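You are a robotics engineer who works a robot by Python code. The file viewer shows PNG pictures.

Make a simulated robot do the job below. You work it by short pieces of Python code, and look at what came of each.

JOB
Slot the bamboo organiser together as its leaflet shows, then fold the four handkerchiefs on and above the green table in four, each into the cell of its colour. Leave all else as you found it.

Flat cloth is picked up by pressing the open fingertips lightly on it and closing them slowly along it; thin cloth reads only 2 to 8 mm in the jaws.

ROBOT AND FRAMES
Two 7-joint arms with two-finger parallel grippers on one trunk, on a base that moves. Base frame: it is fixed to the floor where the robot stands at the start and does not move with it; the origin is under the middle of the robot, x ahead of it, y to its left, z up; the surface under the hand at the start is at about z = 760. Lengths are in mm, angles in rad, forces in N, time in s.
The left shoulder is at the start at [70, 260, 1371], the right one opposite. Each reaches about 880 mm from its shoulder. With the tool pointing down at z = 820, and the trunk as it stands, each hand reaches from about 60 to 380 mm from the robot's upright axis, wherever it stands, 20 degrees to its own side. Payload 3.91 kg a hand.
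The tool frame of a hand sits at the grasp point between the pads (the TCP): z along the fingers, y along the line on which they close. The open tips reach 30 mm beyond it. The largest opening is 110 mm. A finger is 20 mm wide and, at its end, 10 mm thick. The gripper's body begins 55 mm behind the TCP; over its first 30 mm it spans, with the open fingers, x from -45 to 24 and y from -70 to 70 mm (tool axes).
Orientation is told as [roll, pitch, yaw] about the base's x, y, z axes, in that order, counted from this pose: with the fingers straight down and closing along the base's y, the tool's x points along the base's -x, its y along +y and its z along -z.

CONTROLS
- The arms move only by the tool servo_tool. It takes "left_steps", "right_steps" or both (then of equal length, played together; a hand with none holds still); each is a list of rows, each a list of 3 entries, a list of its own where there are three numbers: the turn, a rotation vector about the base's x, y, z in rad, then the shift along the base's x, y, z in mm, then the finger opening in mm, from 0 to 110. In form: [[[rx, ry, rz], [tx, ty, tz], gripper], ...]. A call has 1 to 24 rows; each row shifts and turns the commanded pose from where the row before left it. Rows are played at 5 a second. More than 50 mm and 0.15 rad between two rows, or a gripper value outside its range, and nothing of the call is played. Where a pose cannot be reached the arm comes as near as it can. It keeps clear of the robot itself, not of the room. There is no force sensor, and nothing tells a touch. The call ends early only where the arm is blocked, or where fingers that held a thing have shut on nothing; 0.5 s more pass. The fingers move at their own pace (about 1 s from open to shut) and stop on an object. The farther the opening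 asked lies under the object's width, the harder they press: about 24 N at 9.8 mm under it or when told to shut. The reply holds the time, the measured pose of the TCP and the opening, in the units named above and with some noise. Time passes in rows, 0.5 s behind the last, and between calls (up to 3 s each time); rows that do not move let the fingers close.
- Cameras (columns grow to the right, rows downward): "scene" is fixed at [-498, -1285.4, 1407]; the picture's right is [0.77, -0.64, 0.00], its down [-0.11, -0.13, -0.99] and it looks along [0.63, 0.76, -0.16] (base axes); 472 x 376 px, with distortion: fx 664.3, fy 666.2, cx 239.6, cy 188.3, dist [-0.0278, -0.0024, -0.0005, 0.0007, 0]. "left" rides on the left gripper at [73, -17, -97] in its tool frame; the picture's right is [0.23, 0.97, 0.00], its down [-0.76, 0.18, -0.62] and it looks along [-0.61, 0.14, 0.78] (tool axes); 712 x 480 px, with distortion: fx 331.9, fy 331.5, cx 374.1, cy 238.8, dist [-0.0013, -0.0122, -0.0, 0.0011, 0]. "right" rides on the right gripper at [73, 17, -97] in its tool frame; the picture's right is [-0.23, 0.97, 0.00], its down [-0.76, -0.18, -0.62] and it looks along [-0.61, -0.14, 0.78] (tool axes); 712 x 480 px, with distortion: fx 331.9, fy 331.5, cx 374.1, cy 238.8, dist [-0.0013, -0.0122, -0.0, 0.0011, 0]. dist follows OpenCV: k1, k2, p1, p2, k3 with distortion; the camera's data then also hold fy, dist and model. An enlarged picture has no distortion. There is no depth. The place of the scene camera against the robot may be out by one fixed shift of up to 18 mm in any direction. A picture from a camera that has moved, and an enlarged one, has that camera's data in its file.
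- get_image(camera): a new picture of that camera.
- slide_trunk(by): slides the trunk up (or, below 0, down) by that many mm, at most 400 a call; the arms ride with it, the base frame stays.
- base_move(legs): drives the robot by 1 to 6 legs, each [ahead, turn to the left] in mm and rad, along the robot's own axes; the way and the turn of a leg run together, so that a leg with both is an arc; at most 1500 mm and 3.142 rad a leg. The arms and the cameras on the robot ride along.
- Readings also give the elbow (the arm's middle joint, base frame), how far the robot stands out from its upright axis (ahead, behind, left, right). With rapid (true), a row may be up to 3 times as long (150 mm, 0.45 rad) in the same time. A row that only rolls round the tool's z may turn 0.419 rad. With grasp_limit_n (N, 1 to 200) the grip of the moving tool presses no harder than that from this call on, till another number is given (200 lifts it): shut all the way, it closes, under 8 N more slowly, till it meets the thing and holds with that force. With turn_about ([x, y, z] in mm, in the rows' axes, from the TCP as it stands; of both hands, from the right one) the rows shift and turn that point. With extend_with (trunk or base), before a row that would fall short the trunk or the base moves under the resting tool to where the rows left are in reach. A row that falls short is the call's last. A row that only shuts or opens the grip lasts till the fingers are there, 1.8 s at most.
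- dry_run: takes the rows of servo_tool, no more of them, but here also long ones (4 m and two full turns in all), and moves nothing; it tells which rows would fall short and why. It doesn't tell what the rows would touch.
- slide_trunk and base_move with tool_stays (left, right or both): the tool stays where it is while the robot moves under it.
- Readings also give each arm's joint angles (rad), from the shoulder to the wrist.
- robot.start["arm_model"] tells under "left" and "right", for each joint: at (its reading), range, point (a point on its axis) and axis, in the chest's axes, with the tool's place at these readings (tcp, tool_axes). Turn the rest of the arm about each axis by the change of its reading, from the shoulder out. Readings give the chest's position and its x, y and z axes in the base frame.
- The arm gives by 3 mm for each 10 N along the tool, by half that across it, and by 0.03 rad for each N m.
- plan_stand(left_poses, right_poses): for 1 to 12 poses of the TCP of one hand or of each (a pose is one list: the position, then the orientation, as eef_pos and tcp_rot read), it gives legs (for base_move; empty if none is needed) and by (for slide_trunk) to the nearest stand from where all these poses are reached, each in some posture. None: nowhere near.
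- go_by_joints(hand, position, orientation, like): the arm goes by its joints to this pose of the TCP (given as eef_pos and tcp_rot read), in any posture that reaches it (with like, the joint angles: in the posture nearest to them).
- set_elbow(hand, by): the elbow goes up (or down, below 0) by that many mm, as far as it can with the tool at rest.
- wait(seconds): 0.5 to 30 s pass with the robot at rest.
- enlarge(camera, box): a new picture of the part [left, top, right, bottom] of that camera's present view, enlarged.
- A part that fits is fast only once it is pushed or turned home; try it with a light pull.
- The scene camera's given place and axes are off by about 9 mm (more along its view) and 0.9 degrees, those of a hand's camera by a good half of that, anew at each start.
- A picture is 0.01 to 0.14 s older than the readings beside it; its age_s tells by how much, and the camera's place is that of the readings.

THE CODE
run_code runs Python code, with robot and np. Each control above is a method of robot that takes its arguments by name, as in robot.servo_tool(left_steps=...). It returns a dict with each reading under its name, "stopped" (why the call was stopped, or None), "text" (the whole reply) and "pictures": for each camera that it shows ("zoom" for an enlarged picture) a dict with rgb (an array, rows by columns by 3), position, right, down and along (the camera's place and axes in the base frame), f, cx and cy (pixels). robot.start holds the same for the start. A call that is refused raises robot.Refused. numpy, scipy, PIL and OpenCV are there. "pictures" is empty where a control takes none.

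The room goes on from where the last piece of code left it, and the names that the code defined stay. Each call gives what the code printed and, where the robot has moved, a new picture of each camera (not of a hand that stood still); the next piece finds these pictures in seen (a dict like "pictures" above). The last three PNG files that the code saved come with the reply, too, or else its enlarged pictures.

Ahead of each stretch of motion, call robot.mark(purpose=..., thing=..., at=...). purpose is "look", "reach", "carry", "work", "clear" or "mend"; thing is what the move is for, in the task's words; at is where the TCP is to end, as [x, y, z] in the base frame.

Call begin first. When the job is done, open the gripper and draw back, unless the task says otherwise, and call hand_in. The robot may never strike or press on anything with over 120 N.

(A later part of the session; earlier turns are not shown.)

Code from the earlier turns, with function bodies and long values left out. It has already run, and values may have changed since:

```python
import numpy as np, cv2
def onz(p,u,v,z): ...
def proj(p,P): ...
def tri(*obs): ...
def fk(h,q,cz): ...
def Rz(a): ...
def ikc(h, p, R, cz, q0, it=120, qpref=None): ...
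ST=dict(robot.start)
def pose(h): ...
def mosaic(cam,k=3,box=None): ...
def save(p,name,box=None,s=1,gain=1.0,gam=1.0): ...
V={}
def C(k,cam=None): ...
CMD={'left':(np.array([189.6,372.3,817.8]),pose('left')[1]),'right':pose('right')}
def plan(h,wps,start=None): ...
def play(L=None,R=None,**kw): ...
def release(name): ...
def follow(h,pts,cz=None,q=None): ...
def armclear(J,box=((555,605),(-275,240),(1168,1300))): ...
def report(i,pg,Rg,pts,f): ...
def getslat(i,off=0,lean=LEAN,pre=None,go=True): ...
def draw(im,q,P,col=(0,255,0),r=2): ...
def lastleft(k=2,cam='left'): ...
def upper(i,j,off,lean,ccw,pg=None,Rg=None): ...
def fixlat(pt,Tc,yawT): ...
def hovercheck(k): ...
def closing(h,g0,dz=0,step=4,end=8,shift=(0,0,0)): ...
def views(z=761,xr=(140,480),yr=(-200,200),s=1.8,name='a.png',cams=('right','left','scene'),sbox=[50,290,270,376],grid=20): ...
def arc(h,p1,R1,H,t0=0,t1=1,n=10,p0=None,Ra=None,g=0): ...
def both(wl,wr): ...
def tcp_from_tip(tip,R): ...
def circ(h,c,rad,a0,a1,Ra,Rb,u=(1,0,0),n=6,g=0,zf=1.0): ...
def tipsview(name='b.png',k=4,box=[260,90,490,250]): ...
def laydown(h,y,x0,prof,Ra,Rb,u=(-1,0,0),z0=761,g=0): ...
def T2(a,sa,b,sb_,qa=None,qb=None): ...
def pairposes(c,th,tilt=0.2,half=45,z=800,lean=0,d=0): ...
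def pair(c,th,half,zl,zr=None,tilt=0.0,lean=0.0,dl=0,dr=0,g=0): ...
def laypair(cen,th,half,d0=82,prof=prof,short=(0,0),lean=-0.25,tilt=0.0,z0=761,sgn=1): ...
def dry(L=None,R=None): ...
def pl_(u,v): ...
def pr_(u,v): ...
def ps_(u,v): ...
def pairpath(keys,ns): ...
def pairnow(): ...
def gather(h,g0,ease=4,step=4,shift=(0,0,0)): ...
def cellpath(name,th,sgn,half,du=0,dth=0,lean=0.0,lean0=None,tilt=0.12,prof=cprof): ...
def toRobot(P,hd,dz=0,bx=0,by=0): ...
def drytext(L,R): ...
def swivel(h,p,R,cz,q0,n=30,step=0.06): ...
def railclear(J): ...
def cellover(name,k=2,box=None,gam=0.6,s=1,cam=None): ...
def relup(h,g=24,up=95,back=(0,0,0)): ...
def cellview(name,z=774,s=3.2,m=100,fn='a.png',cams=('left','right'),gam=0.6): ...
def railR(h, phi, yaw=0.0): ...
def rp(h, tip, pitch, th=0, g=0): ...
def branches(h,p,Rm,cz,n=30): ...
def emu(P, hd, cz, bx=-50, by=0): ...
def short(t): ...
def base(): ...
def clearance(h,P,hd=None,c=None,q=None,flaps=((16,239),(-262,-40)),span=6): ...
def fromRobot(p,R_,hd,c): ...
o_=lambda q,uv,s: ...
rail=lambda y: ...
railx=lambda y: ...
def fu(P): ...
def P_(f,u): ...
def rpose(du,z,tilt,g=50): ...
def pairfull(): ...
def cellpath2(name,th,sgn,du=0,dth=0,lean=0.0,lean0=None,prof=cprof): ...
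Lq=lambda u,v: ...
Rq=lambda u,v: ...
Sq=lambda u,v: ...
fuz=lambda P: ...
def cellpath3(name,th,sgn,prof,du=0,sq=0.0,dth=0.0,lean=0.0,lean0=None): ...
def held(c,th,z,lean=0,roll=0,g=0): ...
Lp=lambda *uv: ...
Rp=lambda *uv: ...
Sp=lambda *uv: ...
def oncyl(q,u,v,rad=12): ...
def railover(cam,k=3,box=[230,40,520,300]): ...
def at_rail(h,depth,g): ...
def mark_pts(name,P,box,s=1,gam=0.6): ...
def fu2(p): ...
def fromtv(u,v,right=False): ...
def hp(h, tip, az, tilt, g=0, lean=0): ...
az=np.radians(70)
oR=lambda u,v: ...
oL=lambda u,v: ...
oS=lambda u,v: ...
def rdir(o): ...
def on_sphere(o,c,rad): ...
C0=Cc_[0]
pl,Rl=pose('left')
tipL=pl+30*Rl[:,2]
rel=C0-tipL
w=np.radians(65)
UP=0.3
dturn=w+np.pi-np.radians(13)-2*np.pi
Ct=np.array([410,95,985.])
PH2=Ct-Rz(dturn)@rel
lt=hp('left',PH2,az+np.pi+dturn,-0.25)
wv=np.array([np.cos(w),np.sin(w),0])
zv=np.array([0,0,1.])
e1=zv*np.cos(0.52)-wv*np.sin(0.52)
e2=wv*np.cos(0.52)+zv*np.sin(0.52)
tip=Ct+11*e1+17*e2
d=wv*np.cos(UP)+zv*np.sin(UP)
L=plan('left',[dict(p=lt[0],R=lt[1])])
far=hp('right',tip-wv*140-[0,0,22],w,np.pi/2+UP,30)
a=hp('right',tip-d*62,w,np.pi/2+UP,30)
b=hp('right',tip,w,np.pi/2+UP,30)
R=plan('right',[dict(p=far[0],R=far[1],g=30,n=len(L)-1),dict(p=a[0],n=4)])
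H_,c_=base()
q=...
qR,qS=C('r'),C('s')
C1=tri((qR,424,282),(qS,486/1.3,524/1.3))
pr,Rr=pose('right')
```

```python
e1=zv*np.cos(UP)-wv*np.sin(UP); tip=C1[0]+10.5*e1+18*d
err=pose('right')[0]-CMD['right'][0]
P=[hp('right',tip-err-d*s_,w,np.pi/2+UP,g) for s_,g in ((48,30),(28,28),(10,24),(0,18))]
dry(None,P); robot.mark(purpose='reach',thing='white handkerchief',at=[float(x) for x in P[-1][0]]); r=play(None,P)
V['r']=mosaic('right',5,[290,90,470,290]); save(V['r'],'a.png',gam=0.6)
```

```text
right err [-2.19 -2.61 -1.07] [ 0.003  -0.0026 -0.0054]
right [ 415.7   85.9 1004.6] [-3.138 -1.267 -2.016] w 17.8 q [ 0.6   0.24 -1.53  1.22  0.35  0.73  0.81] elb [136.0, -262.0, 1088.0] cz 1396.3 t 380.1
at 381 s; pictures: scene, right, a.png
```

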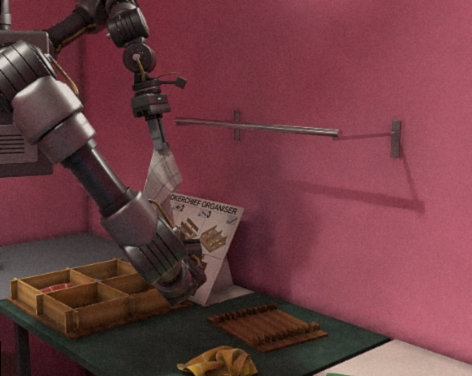

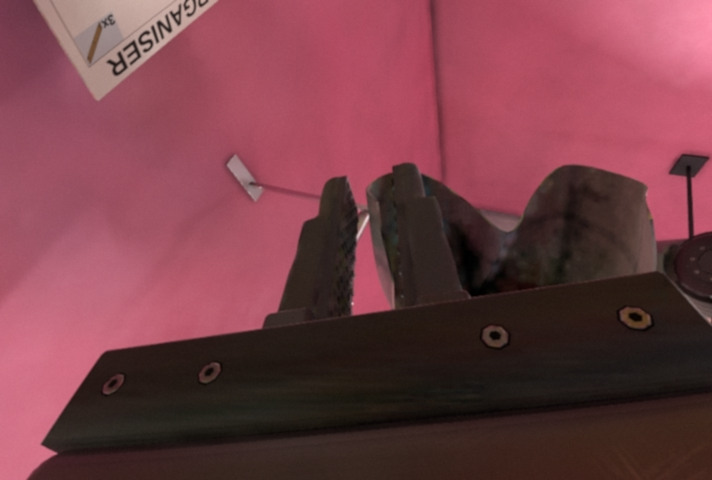

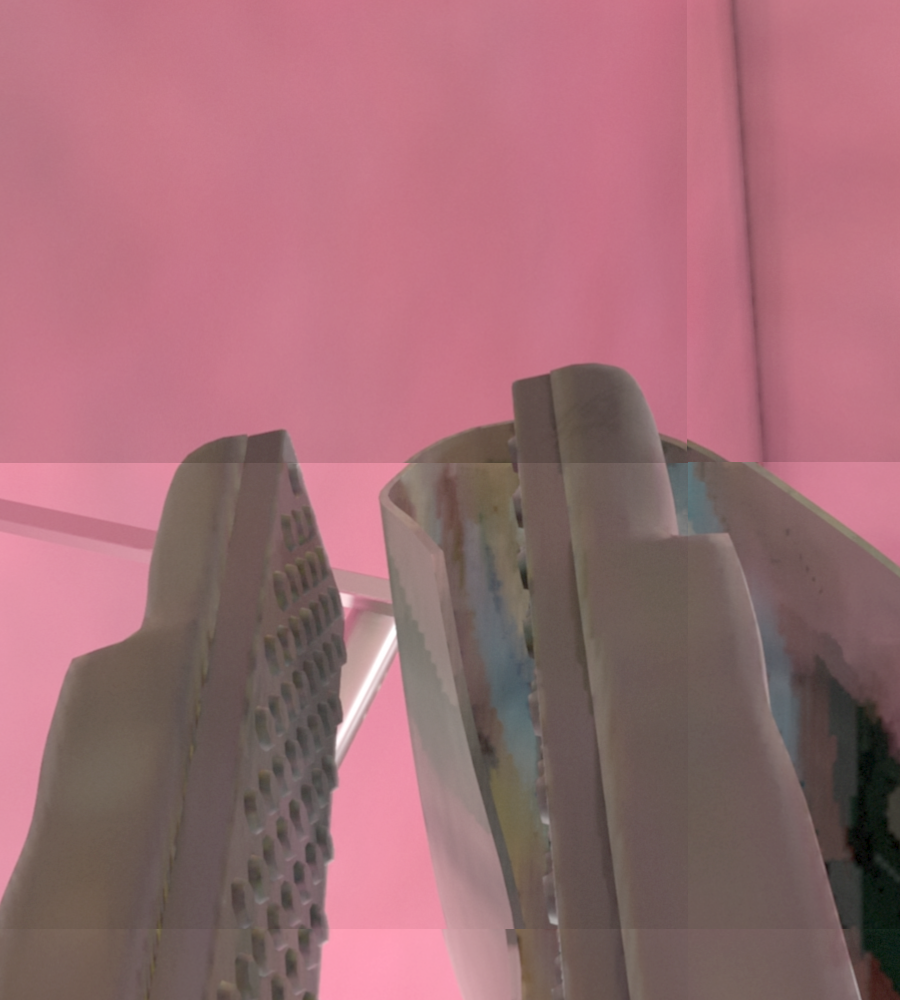

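```python
qR2=C('r'); print(proj(qR2,C1[0])); C2=tri((qR,424,282),(qR2,442,550)); pr,Rr=pose('right'); print(C2,Rr.T@(C2[0]-pr))
ct=Rr.T@(C2[0]-pr)
if ct[2]<19 and -3<ct[0]<15:
    p,Rm=CMD['right']; r=play(None,[(p,Rm,0)])
    V['r']=mosaic('right',5,[290,90,470,290]); save(V['r'],'a.png',gam=0.6)
```

```text
[395.2  508.53]
(array([412.52,  86.23, 987.34]), [1.4, 1.4]) [16.15  3.03 -6.18]
at 381 s; pictures: none, as the robot has not moved
```

```python
p,Rm=CMD['right']; r=play(None,[(p,Rm,0)])
V['r']=mosaic('right',5,[290,90,470,290]); save(V['r'],'a.png',gam=0.6); V['s']=mosaic('scene',6,[140,190,220,260]); save(V['s'],'b.png',gam=0.6,s=1.8)
```

```text
right err [-2.09 -2.81 -1.37] [ 0.003  -0.0026 -0.0034]
right [ 415.8   85.7 1004.3] [-3.138 -1.267 -2.014] w 1.8 q [ 0.6   0.24 -1.53  1.21  0.35  0.73  0.81] elb [136.0, -262.0, 1088.0] cz 1396.3 t 381.9
at 382 s; pictures: scene, right, a.png, b.png
```

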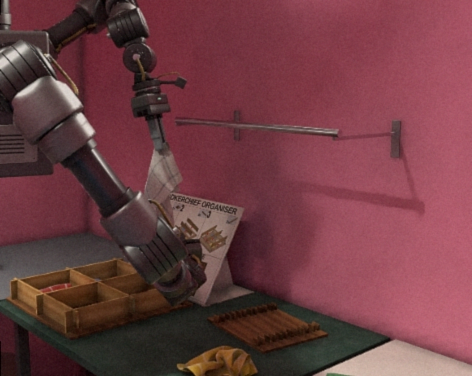

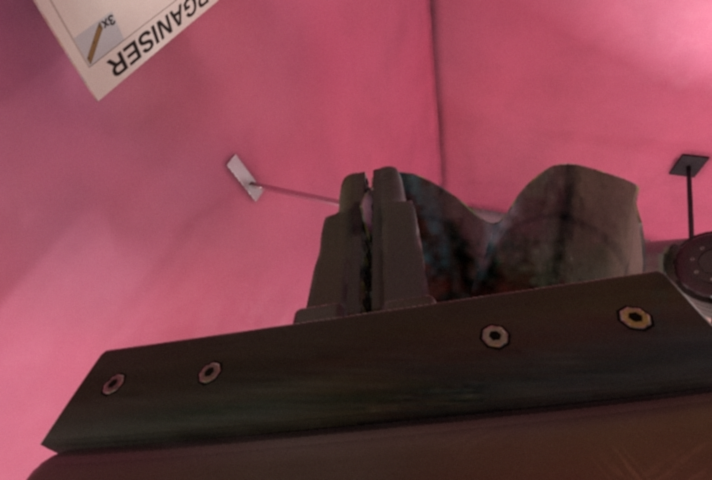

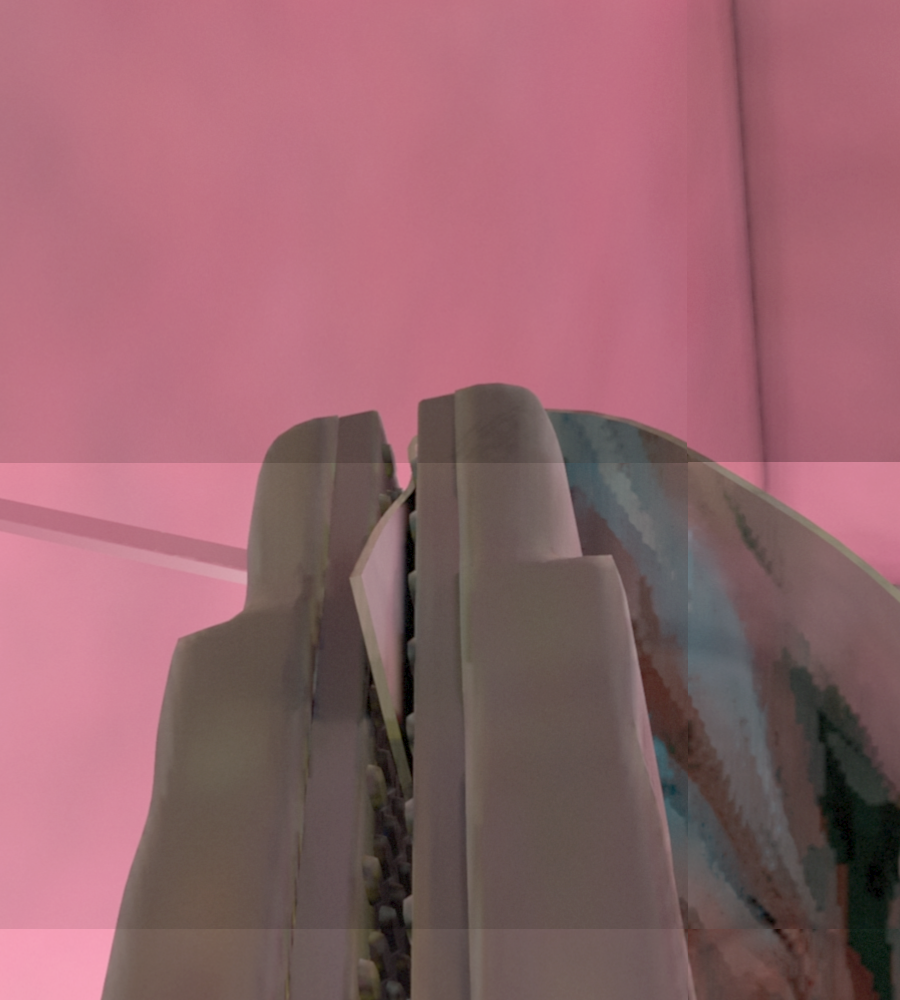

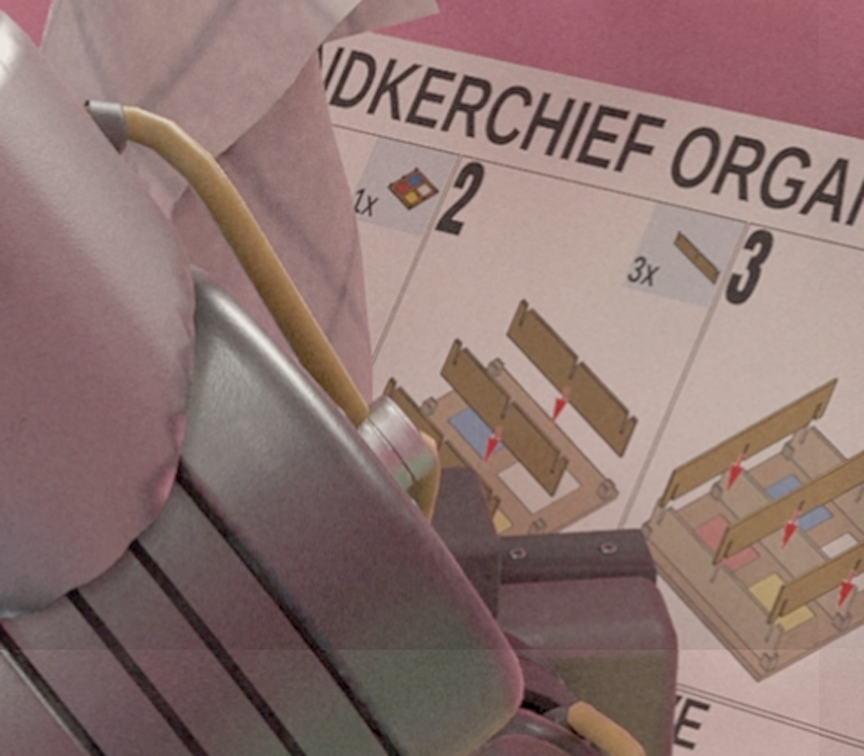

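```python
def hpath(h,keys,ns):
    out=[]
    for a,b,n in zip(keys[:-1],keys[1:],ns):
        for i in range(1,n+1):
            t=i/n; k=[(1-t)*np.array(x,float)+t*np.array(y,float) for x,y in zip(a,b)]
            out.append(hp(h,k[0],np.radians(float(k[1])),float(k[2]),float(k[3]),float(k[4]) if len(k)>4 else 0))
    return out
def tipc(h): p,Rm=CMD[h]; return p+30*Rm[:,2]
aL=np.degrees(az+np.pi+dturn)
KL=[(tipc('left'),aL,-0.25,0),((385,150,1215),aL+36,-0.15,0),((390,200,1195),aL+72,-0.05,0),((390,213,1180),aL+108,0.05,0),((392,216,1180),aL+125,0.1,26),((400,235,1150),aL+143,0.35,30),((402,220,1030),265,1.0,30),((400,185,975),265,1.45,30)]
KR=[(tipc('right'),65,np.pi/2+UP,0),((410,55,1035),72,1.27,0),((395,20,1100),78,0.67,0),((390,15,1185),82,0.1,0),((390,15,1195),84,-0.05,0),((390,15,1200),85,-0.15,0),((390,15,1200),85,-0.15,0),((390,15,1200),85,-0.15,0)]
ns=[5,5,5,3,3,5,4]
L=hpath('left',KL,ns); R=hpath('right',KR,ns)
print(np.round([np.linalg.norm(l[0]+30*l[1][:,2]-r_[0]-30*r_[1][:,2]) for l,r_ in zip(L,R)]))
dry(L,R); print([x[0] for x in clearance('right',R[:20:2],flaps=(),span=3)],[x[0] for x in clearance('left',L[::3],flaps=(),span=3)])
```

```text
[213. 205. 201. 201. 205. 199. 196. 195. 198. 204. 198. 195. 194. 195. 198. 199. 200. 202. 209. 217. 226. 230. 236. 244. 254. 267. 269. 273. 277. 282.]
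[385, 340, 297, 251, 221, 209, 213, 226, 228, 228] [277, 270, 254, 234, 218, 208, 194, 169, 201, 279]
at 382 s; pictures: scene
```

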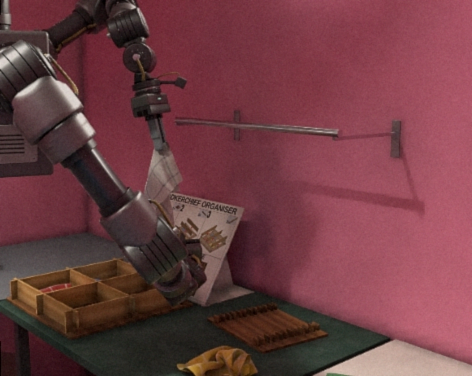

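```python
robot.mark(purpose='mend',thing='white handkerchief',at=[float(x) for x in R[-1][0]]); r=play(L,R)
V['s']=mosaic('scene',6,[120,140,250,320]); save(V['s'],'b.png',gam=0.6,s=1.0); V['l']=mosaic('left',3,[180,0,600,330]); save(V['l'],'a.png',gam=0.6)
```

```text
left err [-0.7  -1.97 -0.82] [-0.0068  0.003  -0.0038]
left [401.9 212.7 977.8] [-0.021 -1.457 -1.641] w 30.5 q [ 0.89  0.95 -2.05  1.63  0.5   0.67  0.9 ] elb [348.0, 583.0, 1232.0] cz 1395.5 t 390.4
right err [-2.69 -2.87 -0.26] [-0.0002 -0.002  -0.0012]
right [ 387.7   16.6 1229.4] [-0.002  0.15   1.482] w 1.8 q [ 2.1  -0.16 -1.92  1.7  -1.24  0.47  1.61] elb [284.0, -149.0, 1572.0] cz 1395.5 t 390.4
at 392 s; pictures: scene, right, left, b.png, a.png
```

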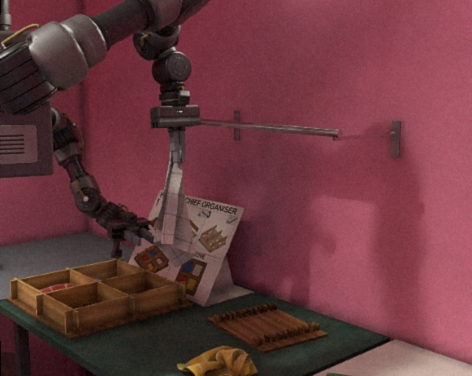

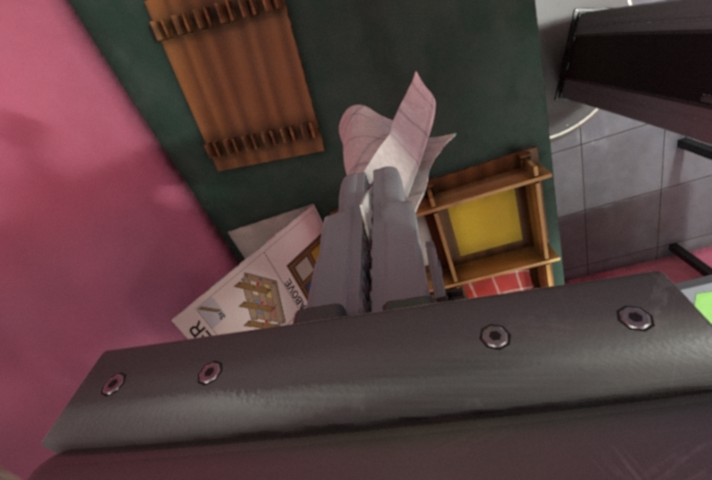

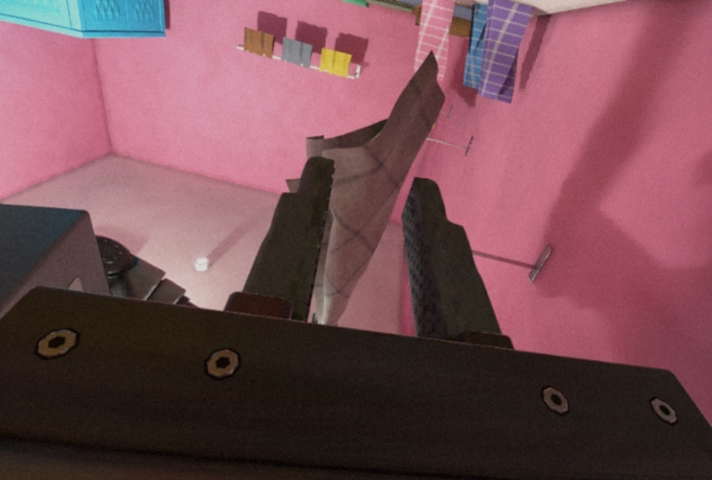

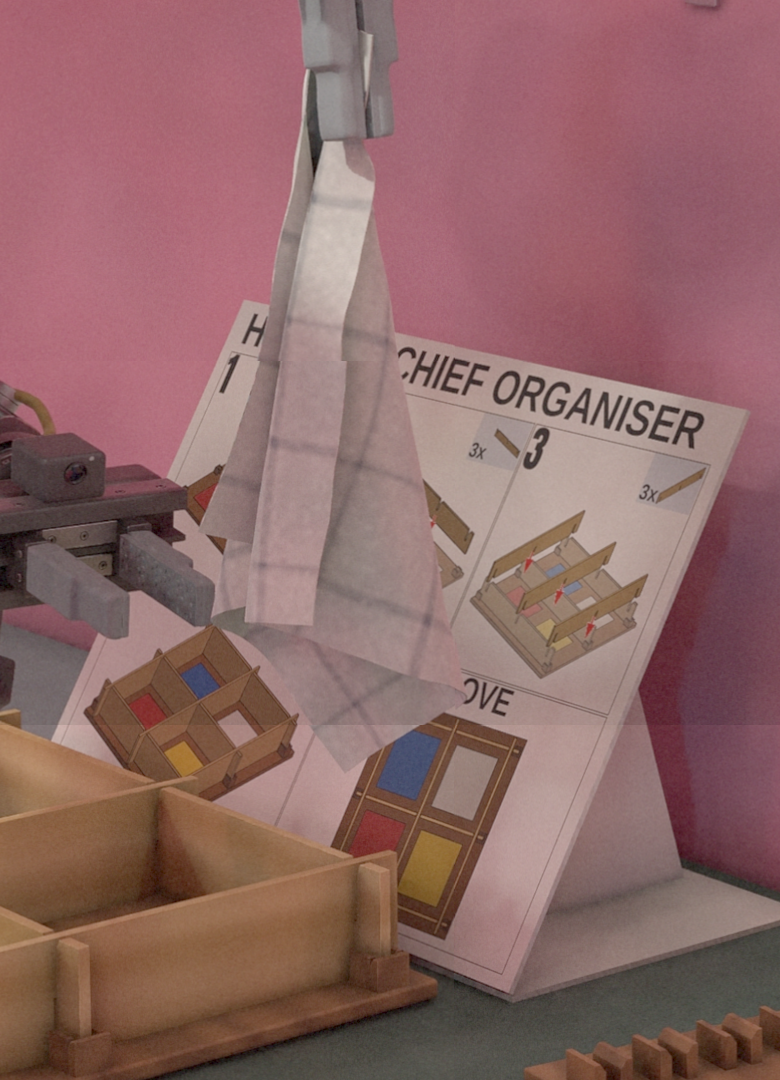

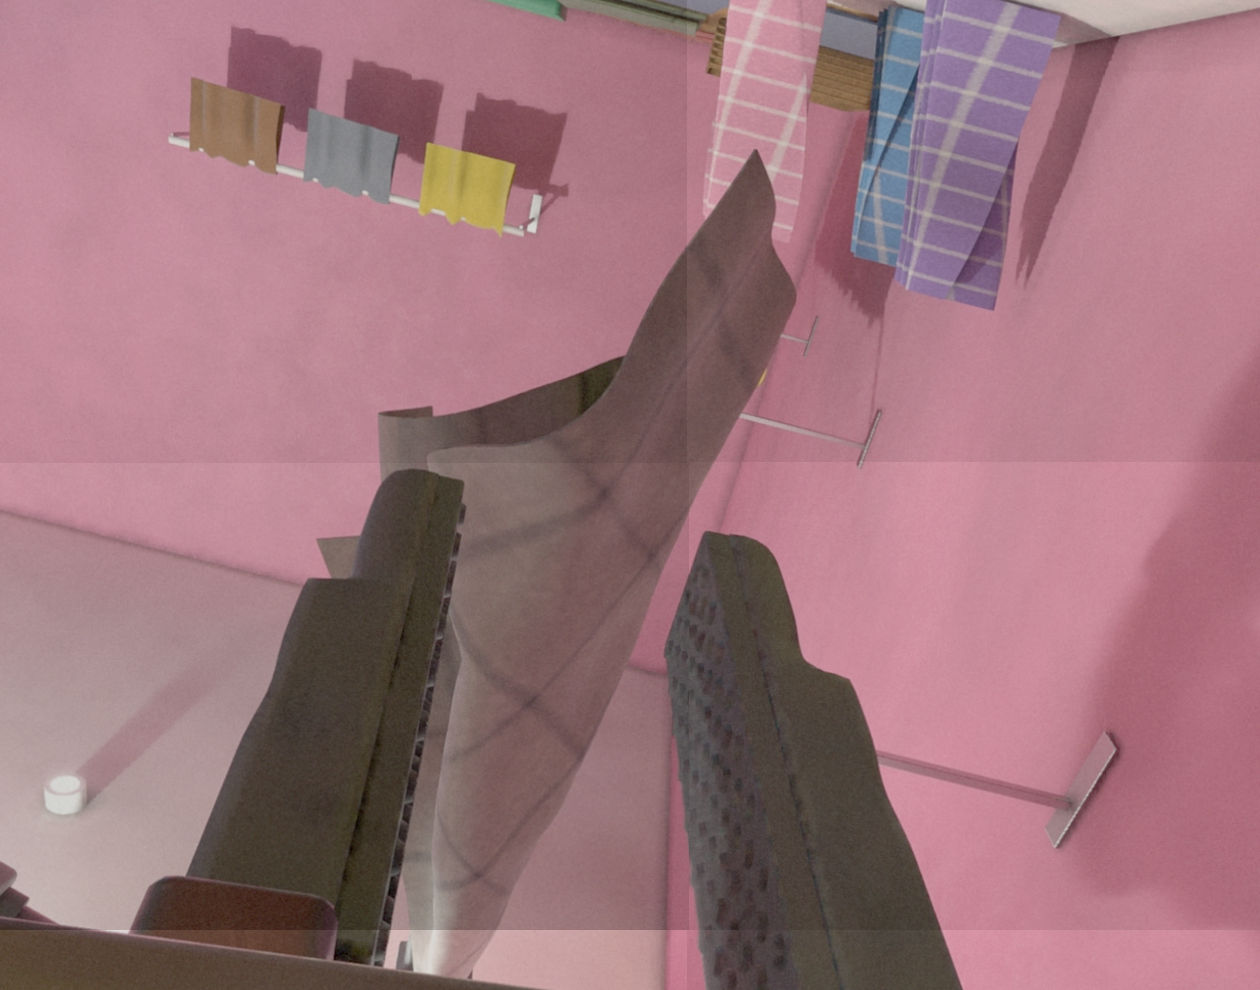

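```python
V['r']=mosaic('right',6,[330,55,480,215]); save(V['r'],'a.png',gam=0.6)
V['s2']=mosaic('scene',6,[145,205,200,255]); save(V['s2'],'b.png',gam=0.6,s=3)
qL,qR,qS=C('l'),C('r'),C('s')
print('B',tri((qL,318,540),(qS,200,530),(qR,(456-330)*6,(133-55)*6)))
print('D',tri((qL,432,407),(qS,313,625),(qR,(417-330)*6,(71-55)*6)))
print('A',tri((qL,756,150),(qS,345,771)))
```

```text
B (array([ 329.9 ,   40.14, 1045.26]), [0.7, 1.1, 1.0])
D (array([ 348.25,  -12.72, 1014.76]), [1.5, 1.9, 0.9])
A (array([419.19,  72.66, 922.63]), [0.3, 0.3])
at 392 s; pictures: a.png, b.png
```

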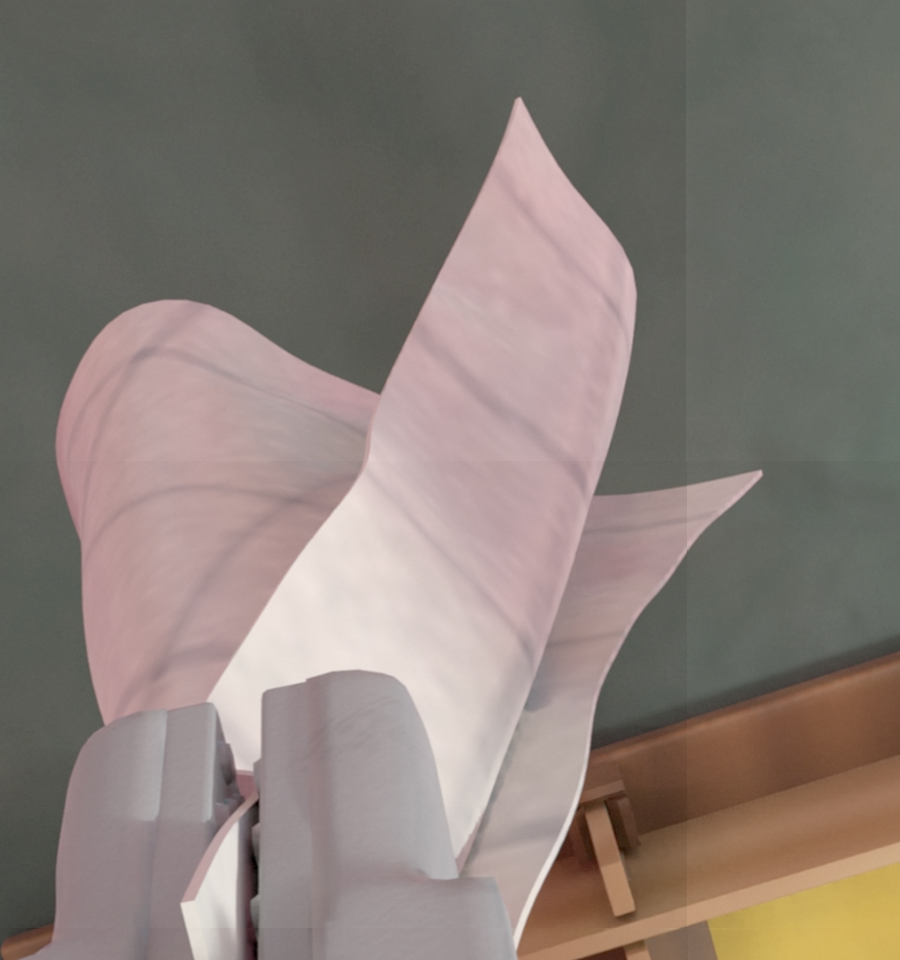

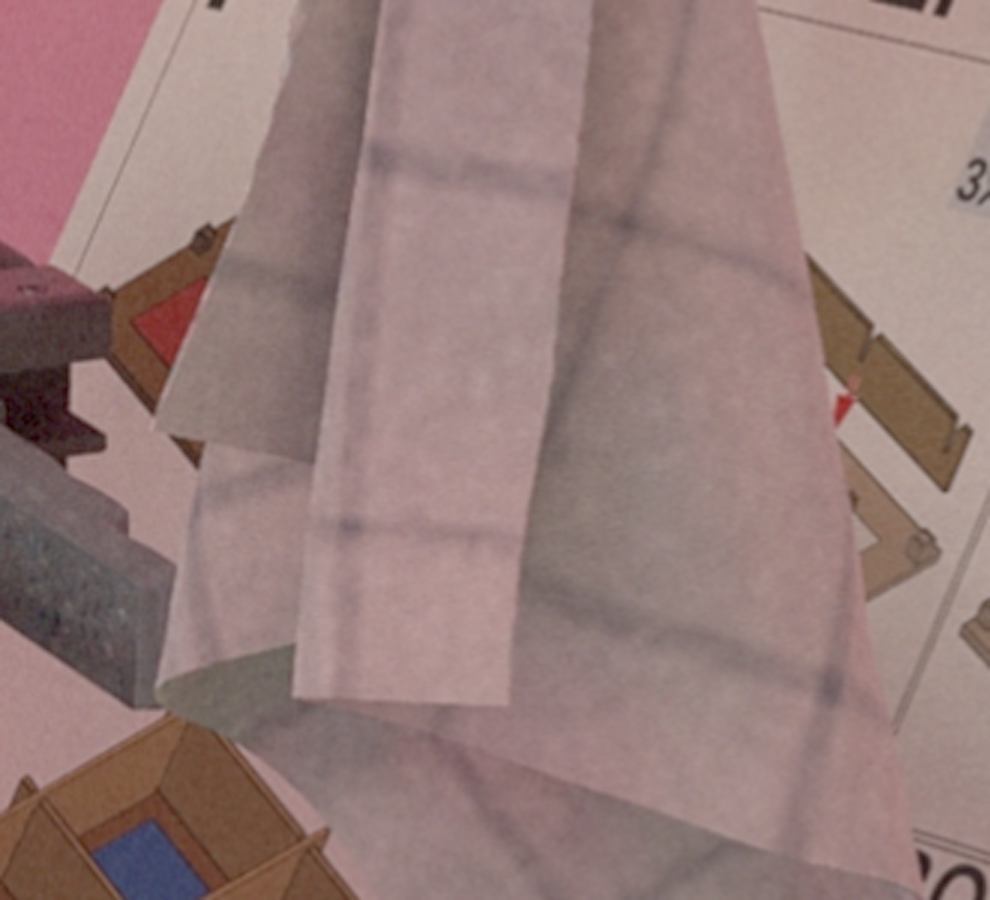

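```python
qS2=C('s2'); oS=lambda u,v:(qS2,u/3,v/3)
B0=tri((qR,762,470),oS(156,428),(qL,318,540)); print(B0); B0=B0[0]
S24=tri((qR,715,520),oS(222,258)); print('side24',S24,np.linalg.norm(S24[0]-B0))
def curve_hit(oa,curve):
    best=None
    for (q,u0,v0),(q,u1,v1) in zip(curve[:-1],curve[1:]):
        for t in np.linspace(0,1,41):
            r_=tri(oa,(q,u0+(u1-u0)*t,v0+(v1-v0)*t))
            if best is None or r_[1][0]<best[1][0]: best=r_
    return best
for uv in [(230,445),(300,461)]:
    x=curve_hit(oS(*uv),[(qR,762,470),(qR,690,484),(qR,595,495),(qR,500,490)]); print('bottom',x,x[0]-B0,np.degrees(np.arctan2(*(B0-x[0])[1::-1])))
x=curve_hit(oS(222,258),[(qR,762,470),(qR,715,520),(qR,690,548),(qR,640,615)]); print('side',x,x[0]-B0)
print(onz(qR,690,484,1043)-B0,onz(qR,595,495,1041)-B0)
```

```text
(array([ 329.88,   40.31, 1044.74]), [0.3, 0.9, 1.1])
side24 (array([ 339.49,   38.94, 1065.71]), [0.1, 0.1]) 23.105302098104424
bottom (array([ 340.72,   39.85, 1040.07]), [0.1, 0.1]) [10.84 -0.46 -4.67] 177.5615555093482
bottom (array([ 351.11,   38.78, 1036.56]), [0.0, 0.0]) [21.23 -1.53 -8.18] 175.88990645282803
side (array([ 339.2 ,   38.63, 1065.82]), [0.0, 0.0]) [ 9.32 -1.68 21.08]
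[ 9.72 -0.93 -1.74] [22.8  -2.93 -3.74]
at 392 s; pictures: none, as the robot has not moved
```

```python
pr,Rr=pose('right'); tipR=pr+30*Rr[:,2]; relB=B0-tipR; TB=1.18
for dl in (0,-15,-30,-45,-60):
  for pos in ((390,15,1200),(430,60,1180)):
    Bt=np.array(pos)+Rz(np.radians(dl))@relB; wl=np.radians(-6+dl); wv=np.array([np.cos(wl),np.sin(wl),0]); d=wv*np.sin(TB)-zv*np.cos(TB); e1=wv*np.cos(TB)+zv*np.sin(TB)
    tip=Bt+10.5*e1+17*d
    KL=[(tipc('left'),-95,1.45,30),(tip-d*70,-6+dl,TB,30),(tip,-6+dl,TB,30)]; KR=[(tipc('right'),85,-0.15,0),(pos,85+dl,-0.15,0),(pos,85+dl,-0.15,0)]
    print(dl,pos,np.round(Bt),short(drytext(hpath('left',KL,[8,2]),hpath('right',KR,[8,2]))))
```

```text
0 (390, 15, 1200) [ 333.   43. 1045.] left: row 8, 9, 10 (row 8: the arm would meet the rob
0 (430, 60, 1180) [ 373.   88. 1025.] left: row 8 (row 8: the arm would meet the robot's bo
-15 (390, 15, 1200) [ 342.   57. 1045.] left: row 8 (row 8: the arm would meet the robot's bo
-15 (430, 60, 1180) [ 382.  102. 1025.] OK
-30 (390, 15, 1200) [ 354.   68. 1045.] OK
-30 (430, 60, 1180) [ 394.  113. 1025.] OK
-45 (390, 15, 1200) [ 369.   76. 1045.] OK
-45 (430, 60, 1180) [ 409.  121. 1025.] OK
-60 (390, 15, 1200) [ 386.   79. 1045.] OK
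-60 (430, 60, 1180) [ 426.  124. 1025.] OK
at 392 s; pictures: scene
```

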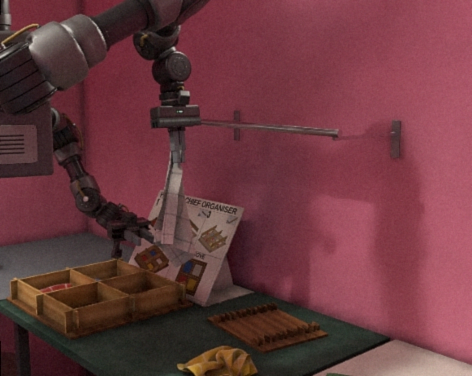

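```python
dl=-30; pos=np.array([410,30,1200.]); err=pose('right')[0]-CMD['right'][0]
Bt=pos+err+Rz(np.radians(dl))@relB; AZB=-6+dl; wl=np.radians(AZB); wv=np.array([np.cos(wl),np.sin(wl),0]); d=wv*np.sin(TB)-zv*np.cos(TB); e1=wv*np.cos(TB)+zv*np.sin(TB)
tip=Bt+10.5*e1+15*d
KL=[(tipc('left'),-95,1.45,30),(tip-d*55,AZB,TB,30)]; KR=[(tipc('right'),85,-0.15,0),(pos,85+dl,-0.15,0)]
L=hpath('left',KL,[8]); R=hpath('right',KR,[6]); dry(L,R)
robot.mark(purpose='reach',thing='white handkerchief',at=[float(x) for x in tip-30*d]); r=play(L,R)
V['s']=mosaic('scene',6,[130,185,215,270]); save(V['s'],'b.png',gam=0.6,s=1.8); V['l']=mosaic('left',4,[270,50,520,300]); save(V['l'],'a.png',gam=0.6)
V['r']=mosaic('right',6,[330,55,520,215]); save(V['r'],'c.png',gam=0.6)
print(Bt,proj(C('l'),Bt),proj(C('s'),Bt)*1.8,proj(C('r'),Bt))
```

```text
left err [-1.09 -2.67 -0.41] [-0.0005 -0.0033 -0.002 ]
left [ 321.4  113.3 1080.7] [ 0.004 -1.183 -0.634] w 30.5 q [-0.01  0.31 -1.33  2.51  1.37 -0.7  -0.66] elb [123.0, 438.0, 1026.0] cz 1395.6 t 395.3
right err [-3.67 -3.77  0.34] [ 0.0016 -0.0011  0.0031]
right [ 408.9   29.9 1230. ] [0.    0.148 0.963] w 1.8 q [ 2.07 -0.22 -1.95  1.51 -1.26  0.58  2.  ] elb [289.0, -129.9, 1560.0] cz 1395.6 t 395.3
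[ 371.62   80.28 1044.74] [449.3  309.83] [316.9  412.48] [760.71 481.63]
at 398 s; pictures: scene, right, left, b.png, a.png, c.png
```

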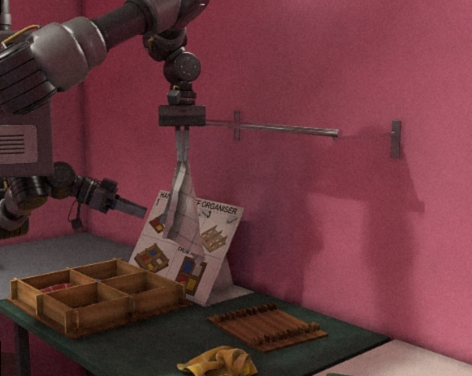

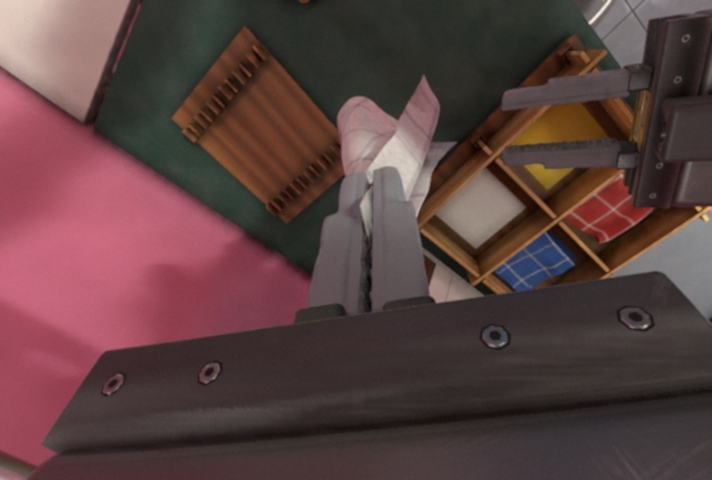

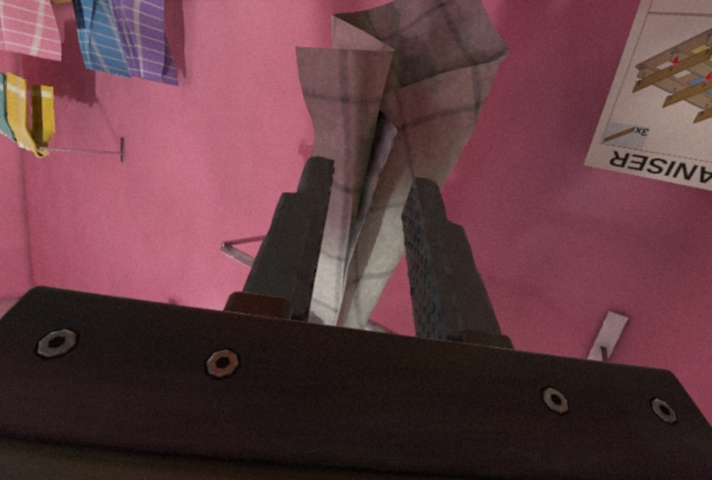

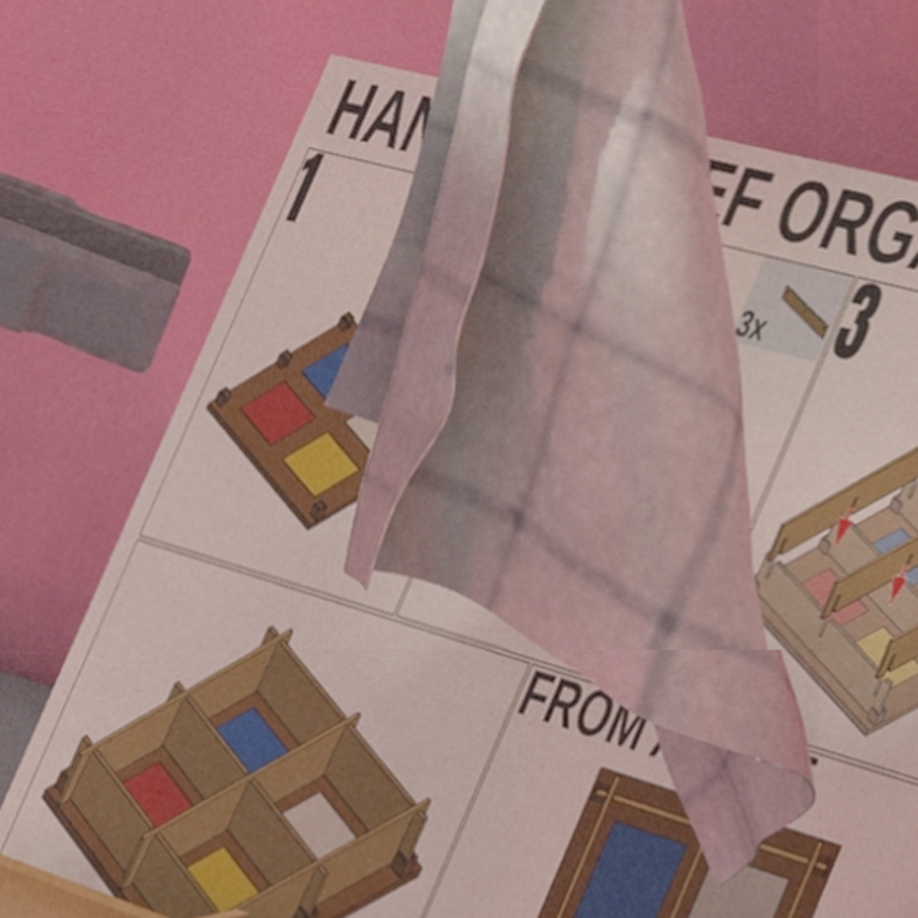

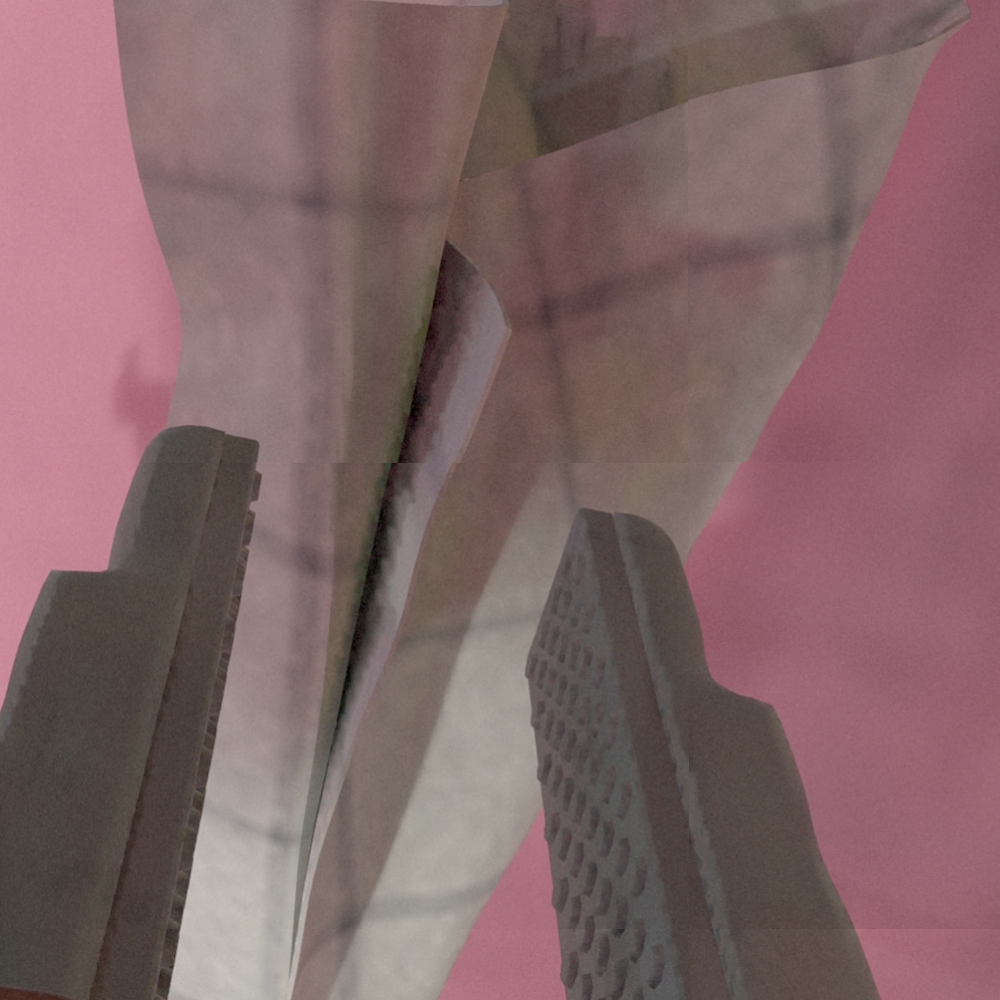

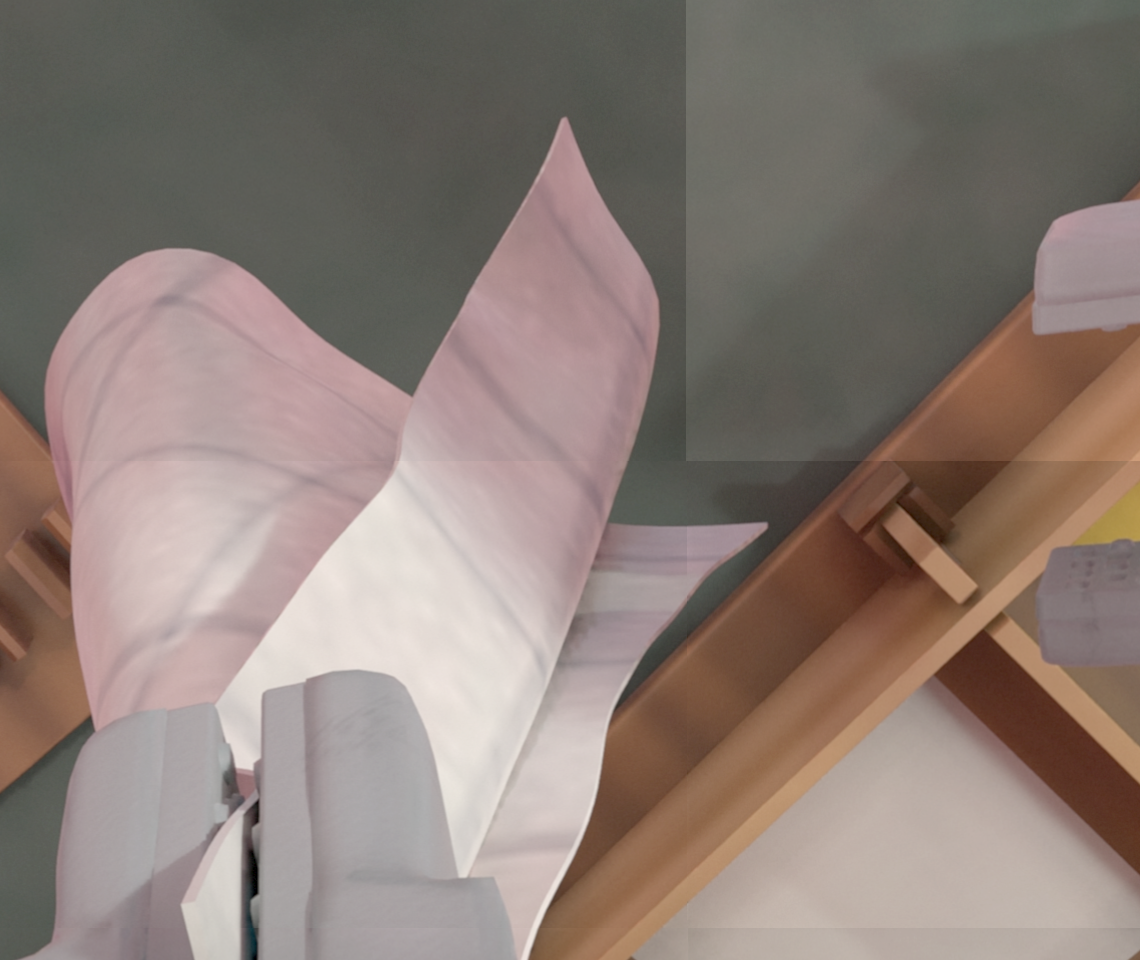

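```python
qL,qR,qS=C('l'),C('r'),C('s')
B1=tri((qL,510,328),(qS,324/1.8,405/1.8),(qR,767,523)); print(B1); B1=B1[0]
x=curve_hit((qS,375/1.8,420/1.8),[(qR,767,523),(qR,610,524)]); print(x,x[0]-B1, np.degrees(np.arctan2(*(x[0]-B1)[1::-1])))
pl,Rl=pose('left'); print('B in tool',Rl.T@(B1-pl))
x2=curve_hit((qL,503,5),[(qR,640,260),(qR,660,320),(qR,610,524)]); print('D fold',x2,Rl.T@(x2[0]-pl))
err=pl-CMD['left'][0]; side=np.cross(zv,wv)
tip=B1+10*e1+16*d+side*2
P=[hp('left',tip-err-d*s_,wl,TB,g) for s_,g in ((40,22),(22,18),(8,16),(0,15))]
dry(P,None); r=play(P,None)
V['l']=mosaic('left',5,[290,90,470,290]); save(V['l'],'a.png',gam=0.6); V['s']=mosaic('scene',6,[130,190,200,245]); save(V['s'],'b.png',gam=0.6,s=2.2)
```

```text
(array([ 375.94,   85.6 , 1045.03]), [0.9, 0.9, 1.2])
(array([ 384.56,   76.05, 1041.94]), [0.0, 0.0]) [ 8.62 -9.55 -3.08] -47.92883317722038
B in tool [10.21  9.71 69.4 ]
D fold (array([ 383.34,   72.24, 1008.07]), [0.0, 0.0]) [39.17  3.23 96.2 ]
left err [-0.41 -2.76  0.28] [-0.0014 -0.0052  0.0009]
left [ 370.4   92.5 1060.3] [ 0.005 -1.185 -0.632] w 15.7 q [ 0.1   0.37 -1.24  2.33  1.13 -0.79 -0.32] elb [168.0, 447.0, 1036.0] cz 1396.2 t 399.4
at 400 s; pictures: scene, left, a.png, b.png
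```

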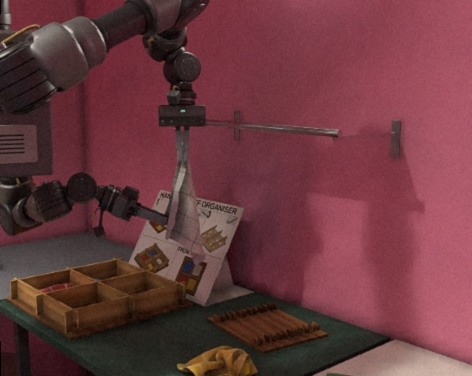

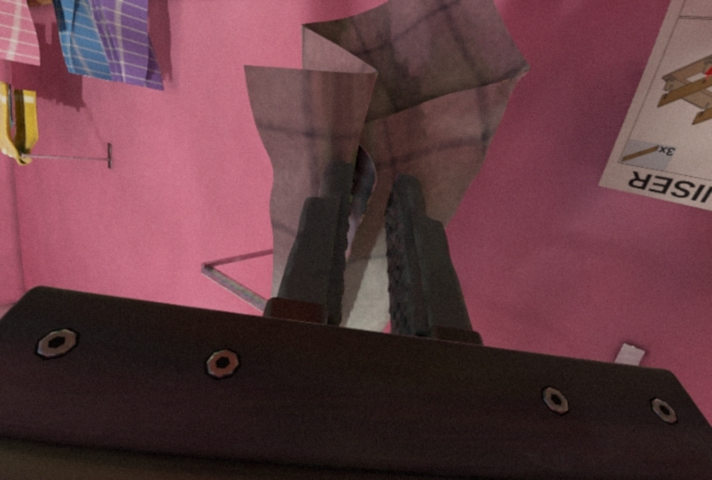

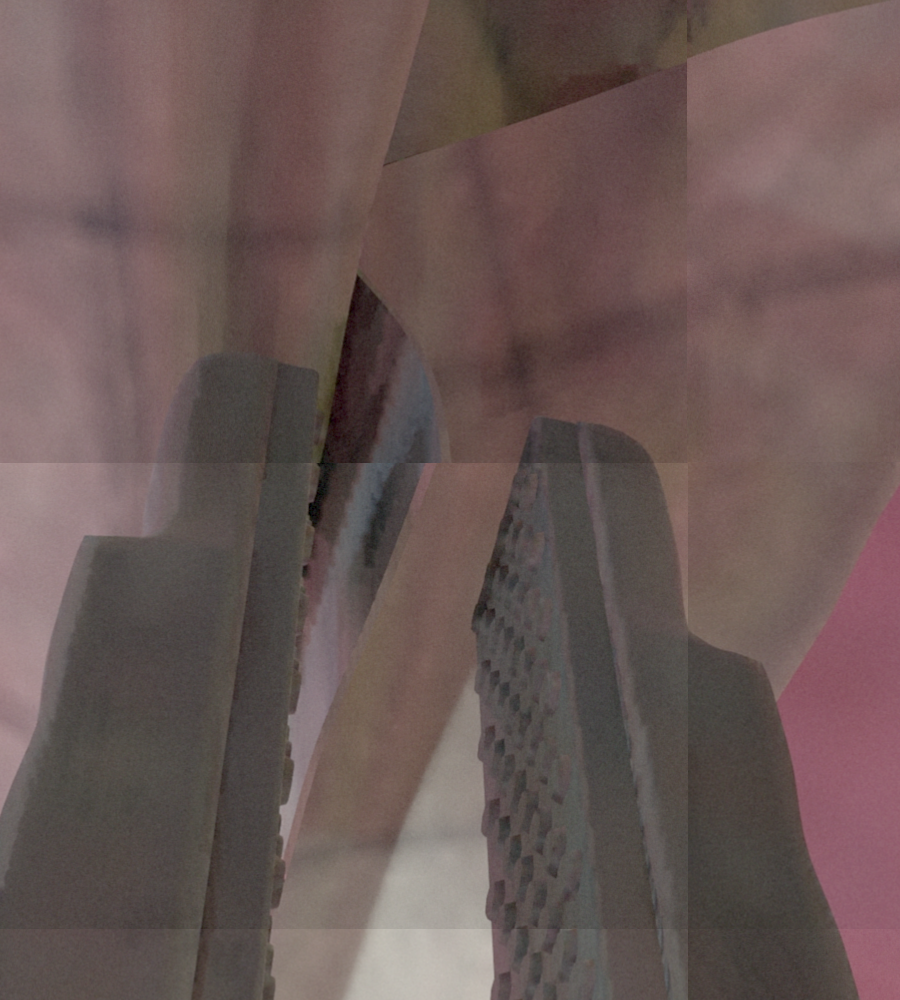

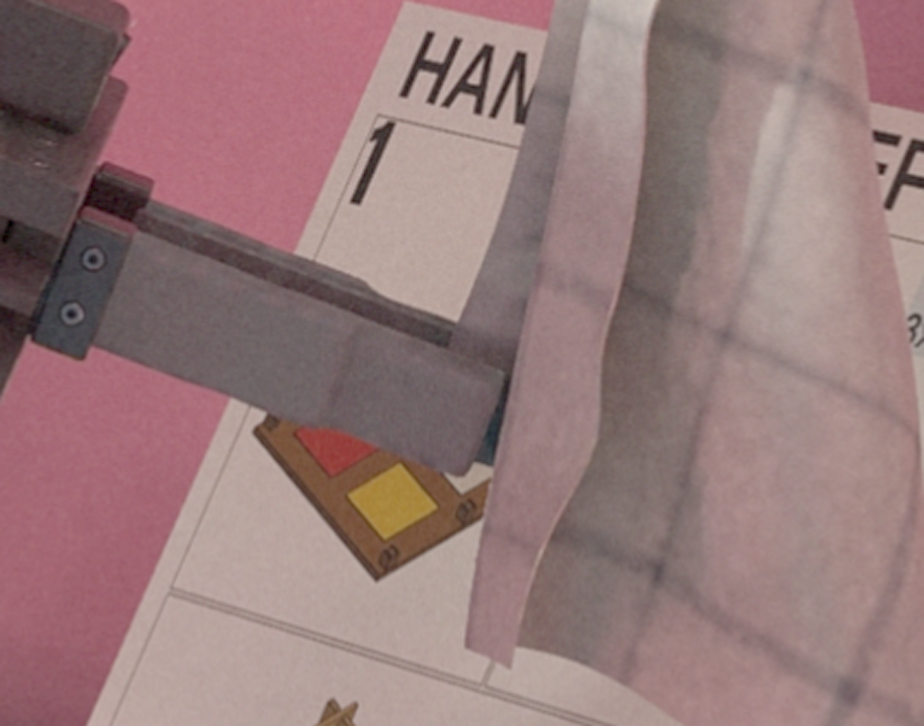

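```python
p,Rm=CMD['left']; P=[(p+d*6-side*1.5,Rm,11),(p+d*7-side*2,Rm,0),(p+d*7-side*2,Rm,0)]
r=play(P,None)
V['l']=mosaic('left',5,[290,90,470,290]); save(V['l'],'a.png',gam=0.6); V['s']=mosaic('scene',6,[130,190,200,245]); save(V['s'],'b.png',gam=0.6,s=2.2)
```

```text
left err [-0.37 -2.34 -1.05] [-0.002  -0.0047  0.0011]
left [ 374.5   87.5 1056.3] [ 0.003 -1.185 -0.63 ] w 1.7 q [ 0.11  0.37 -1.24  2.3   1.12 -0.79 -0.28] elb [173.0, 445.0, 1036.0] cz 1396.2 t 401.6
at 404 s; pictures: scene, left, a.png, b.png
```

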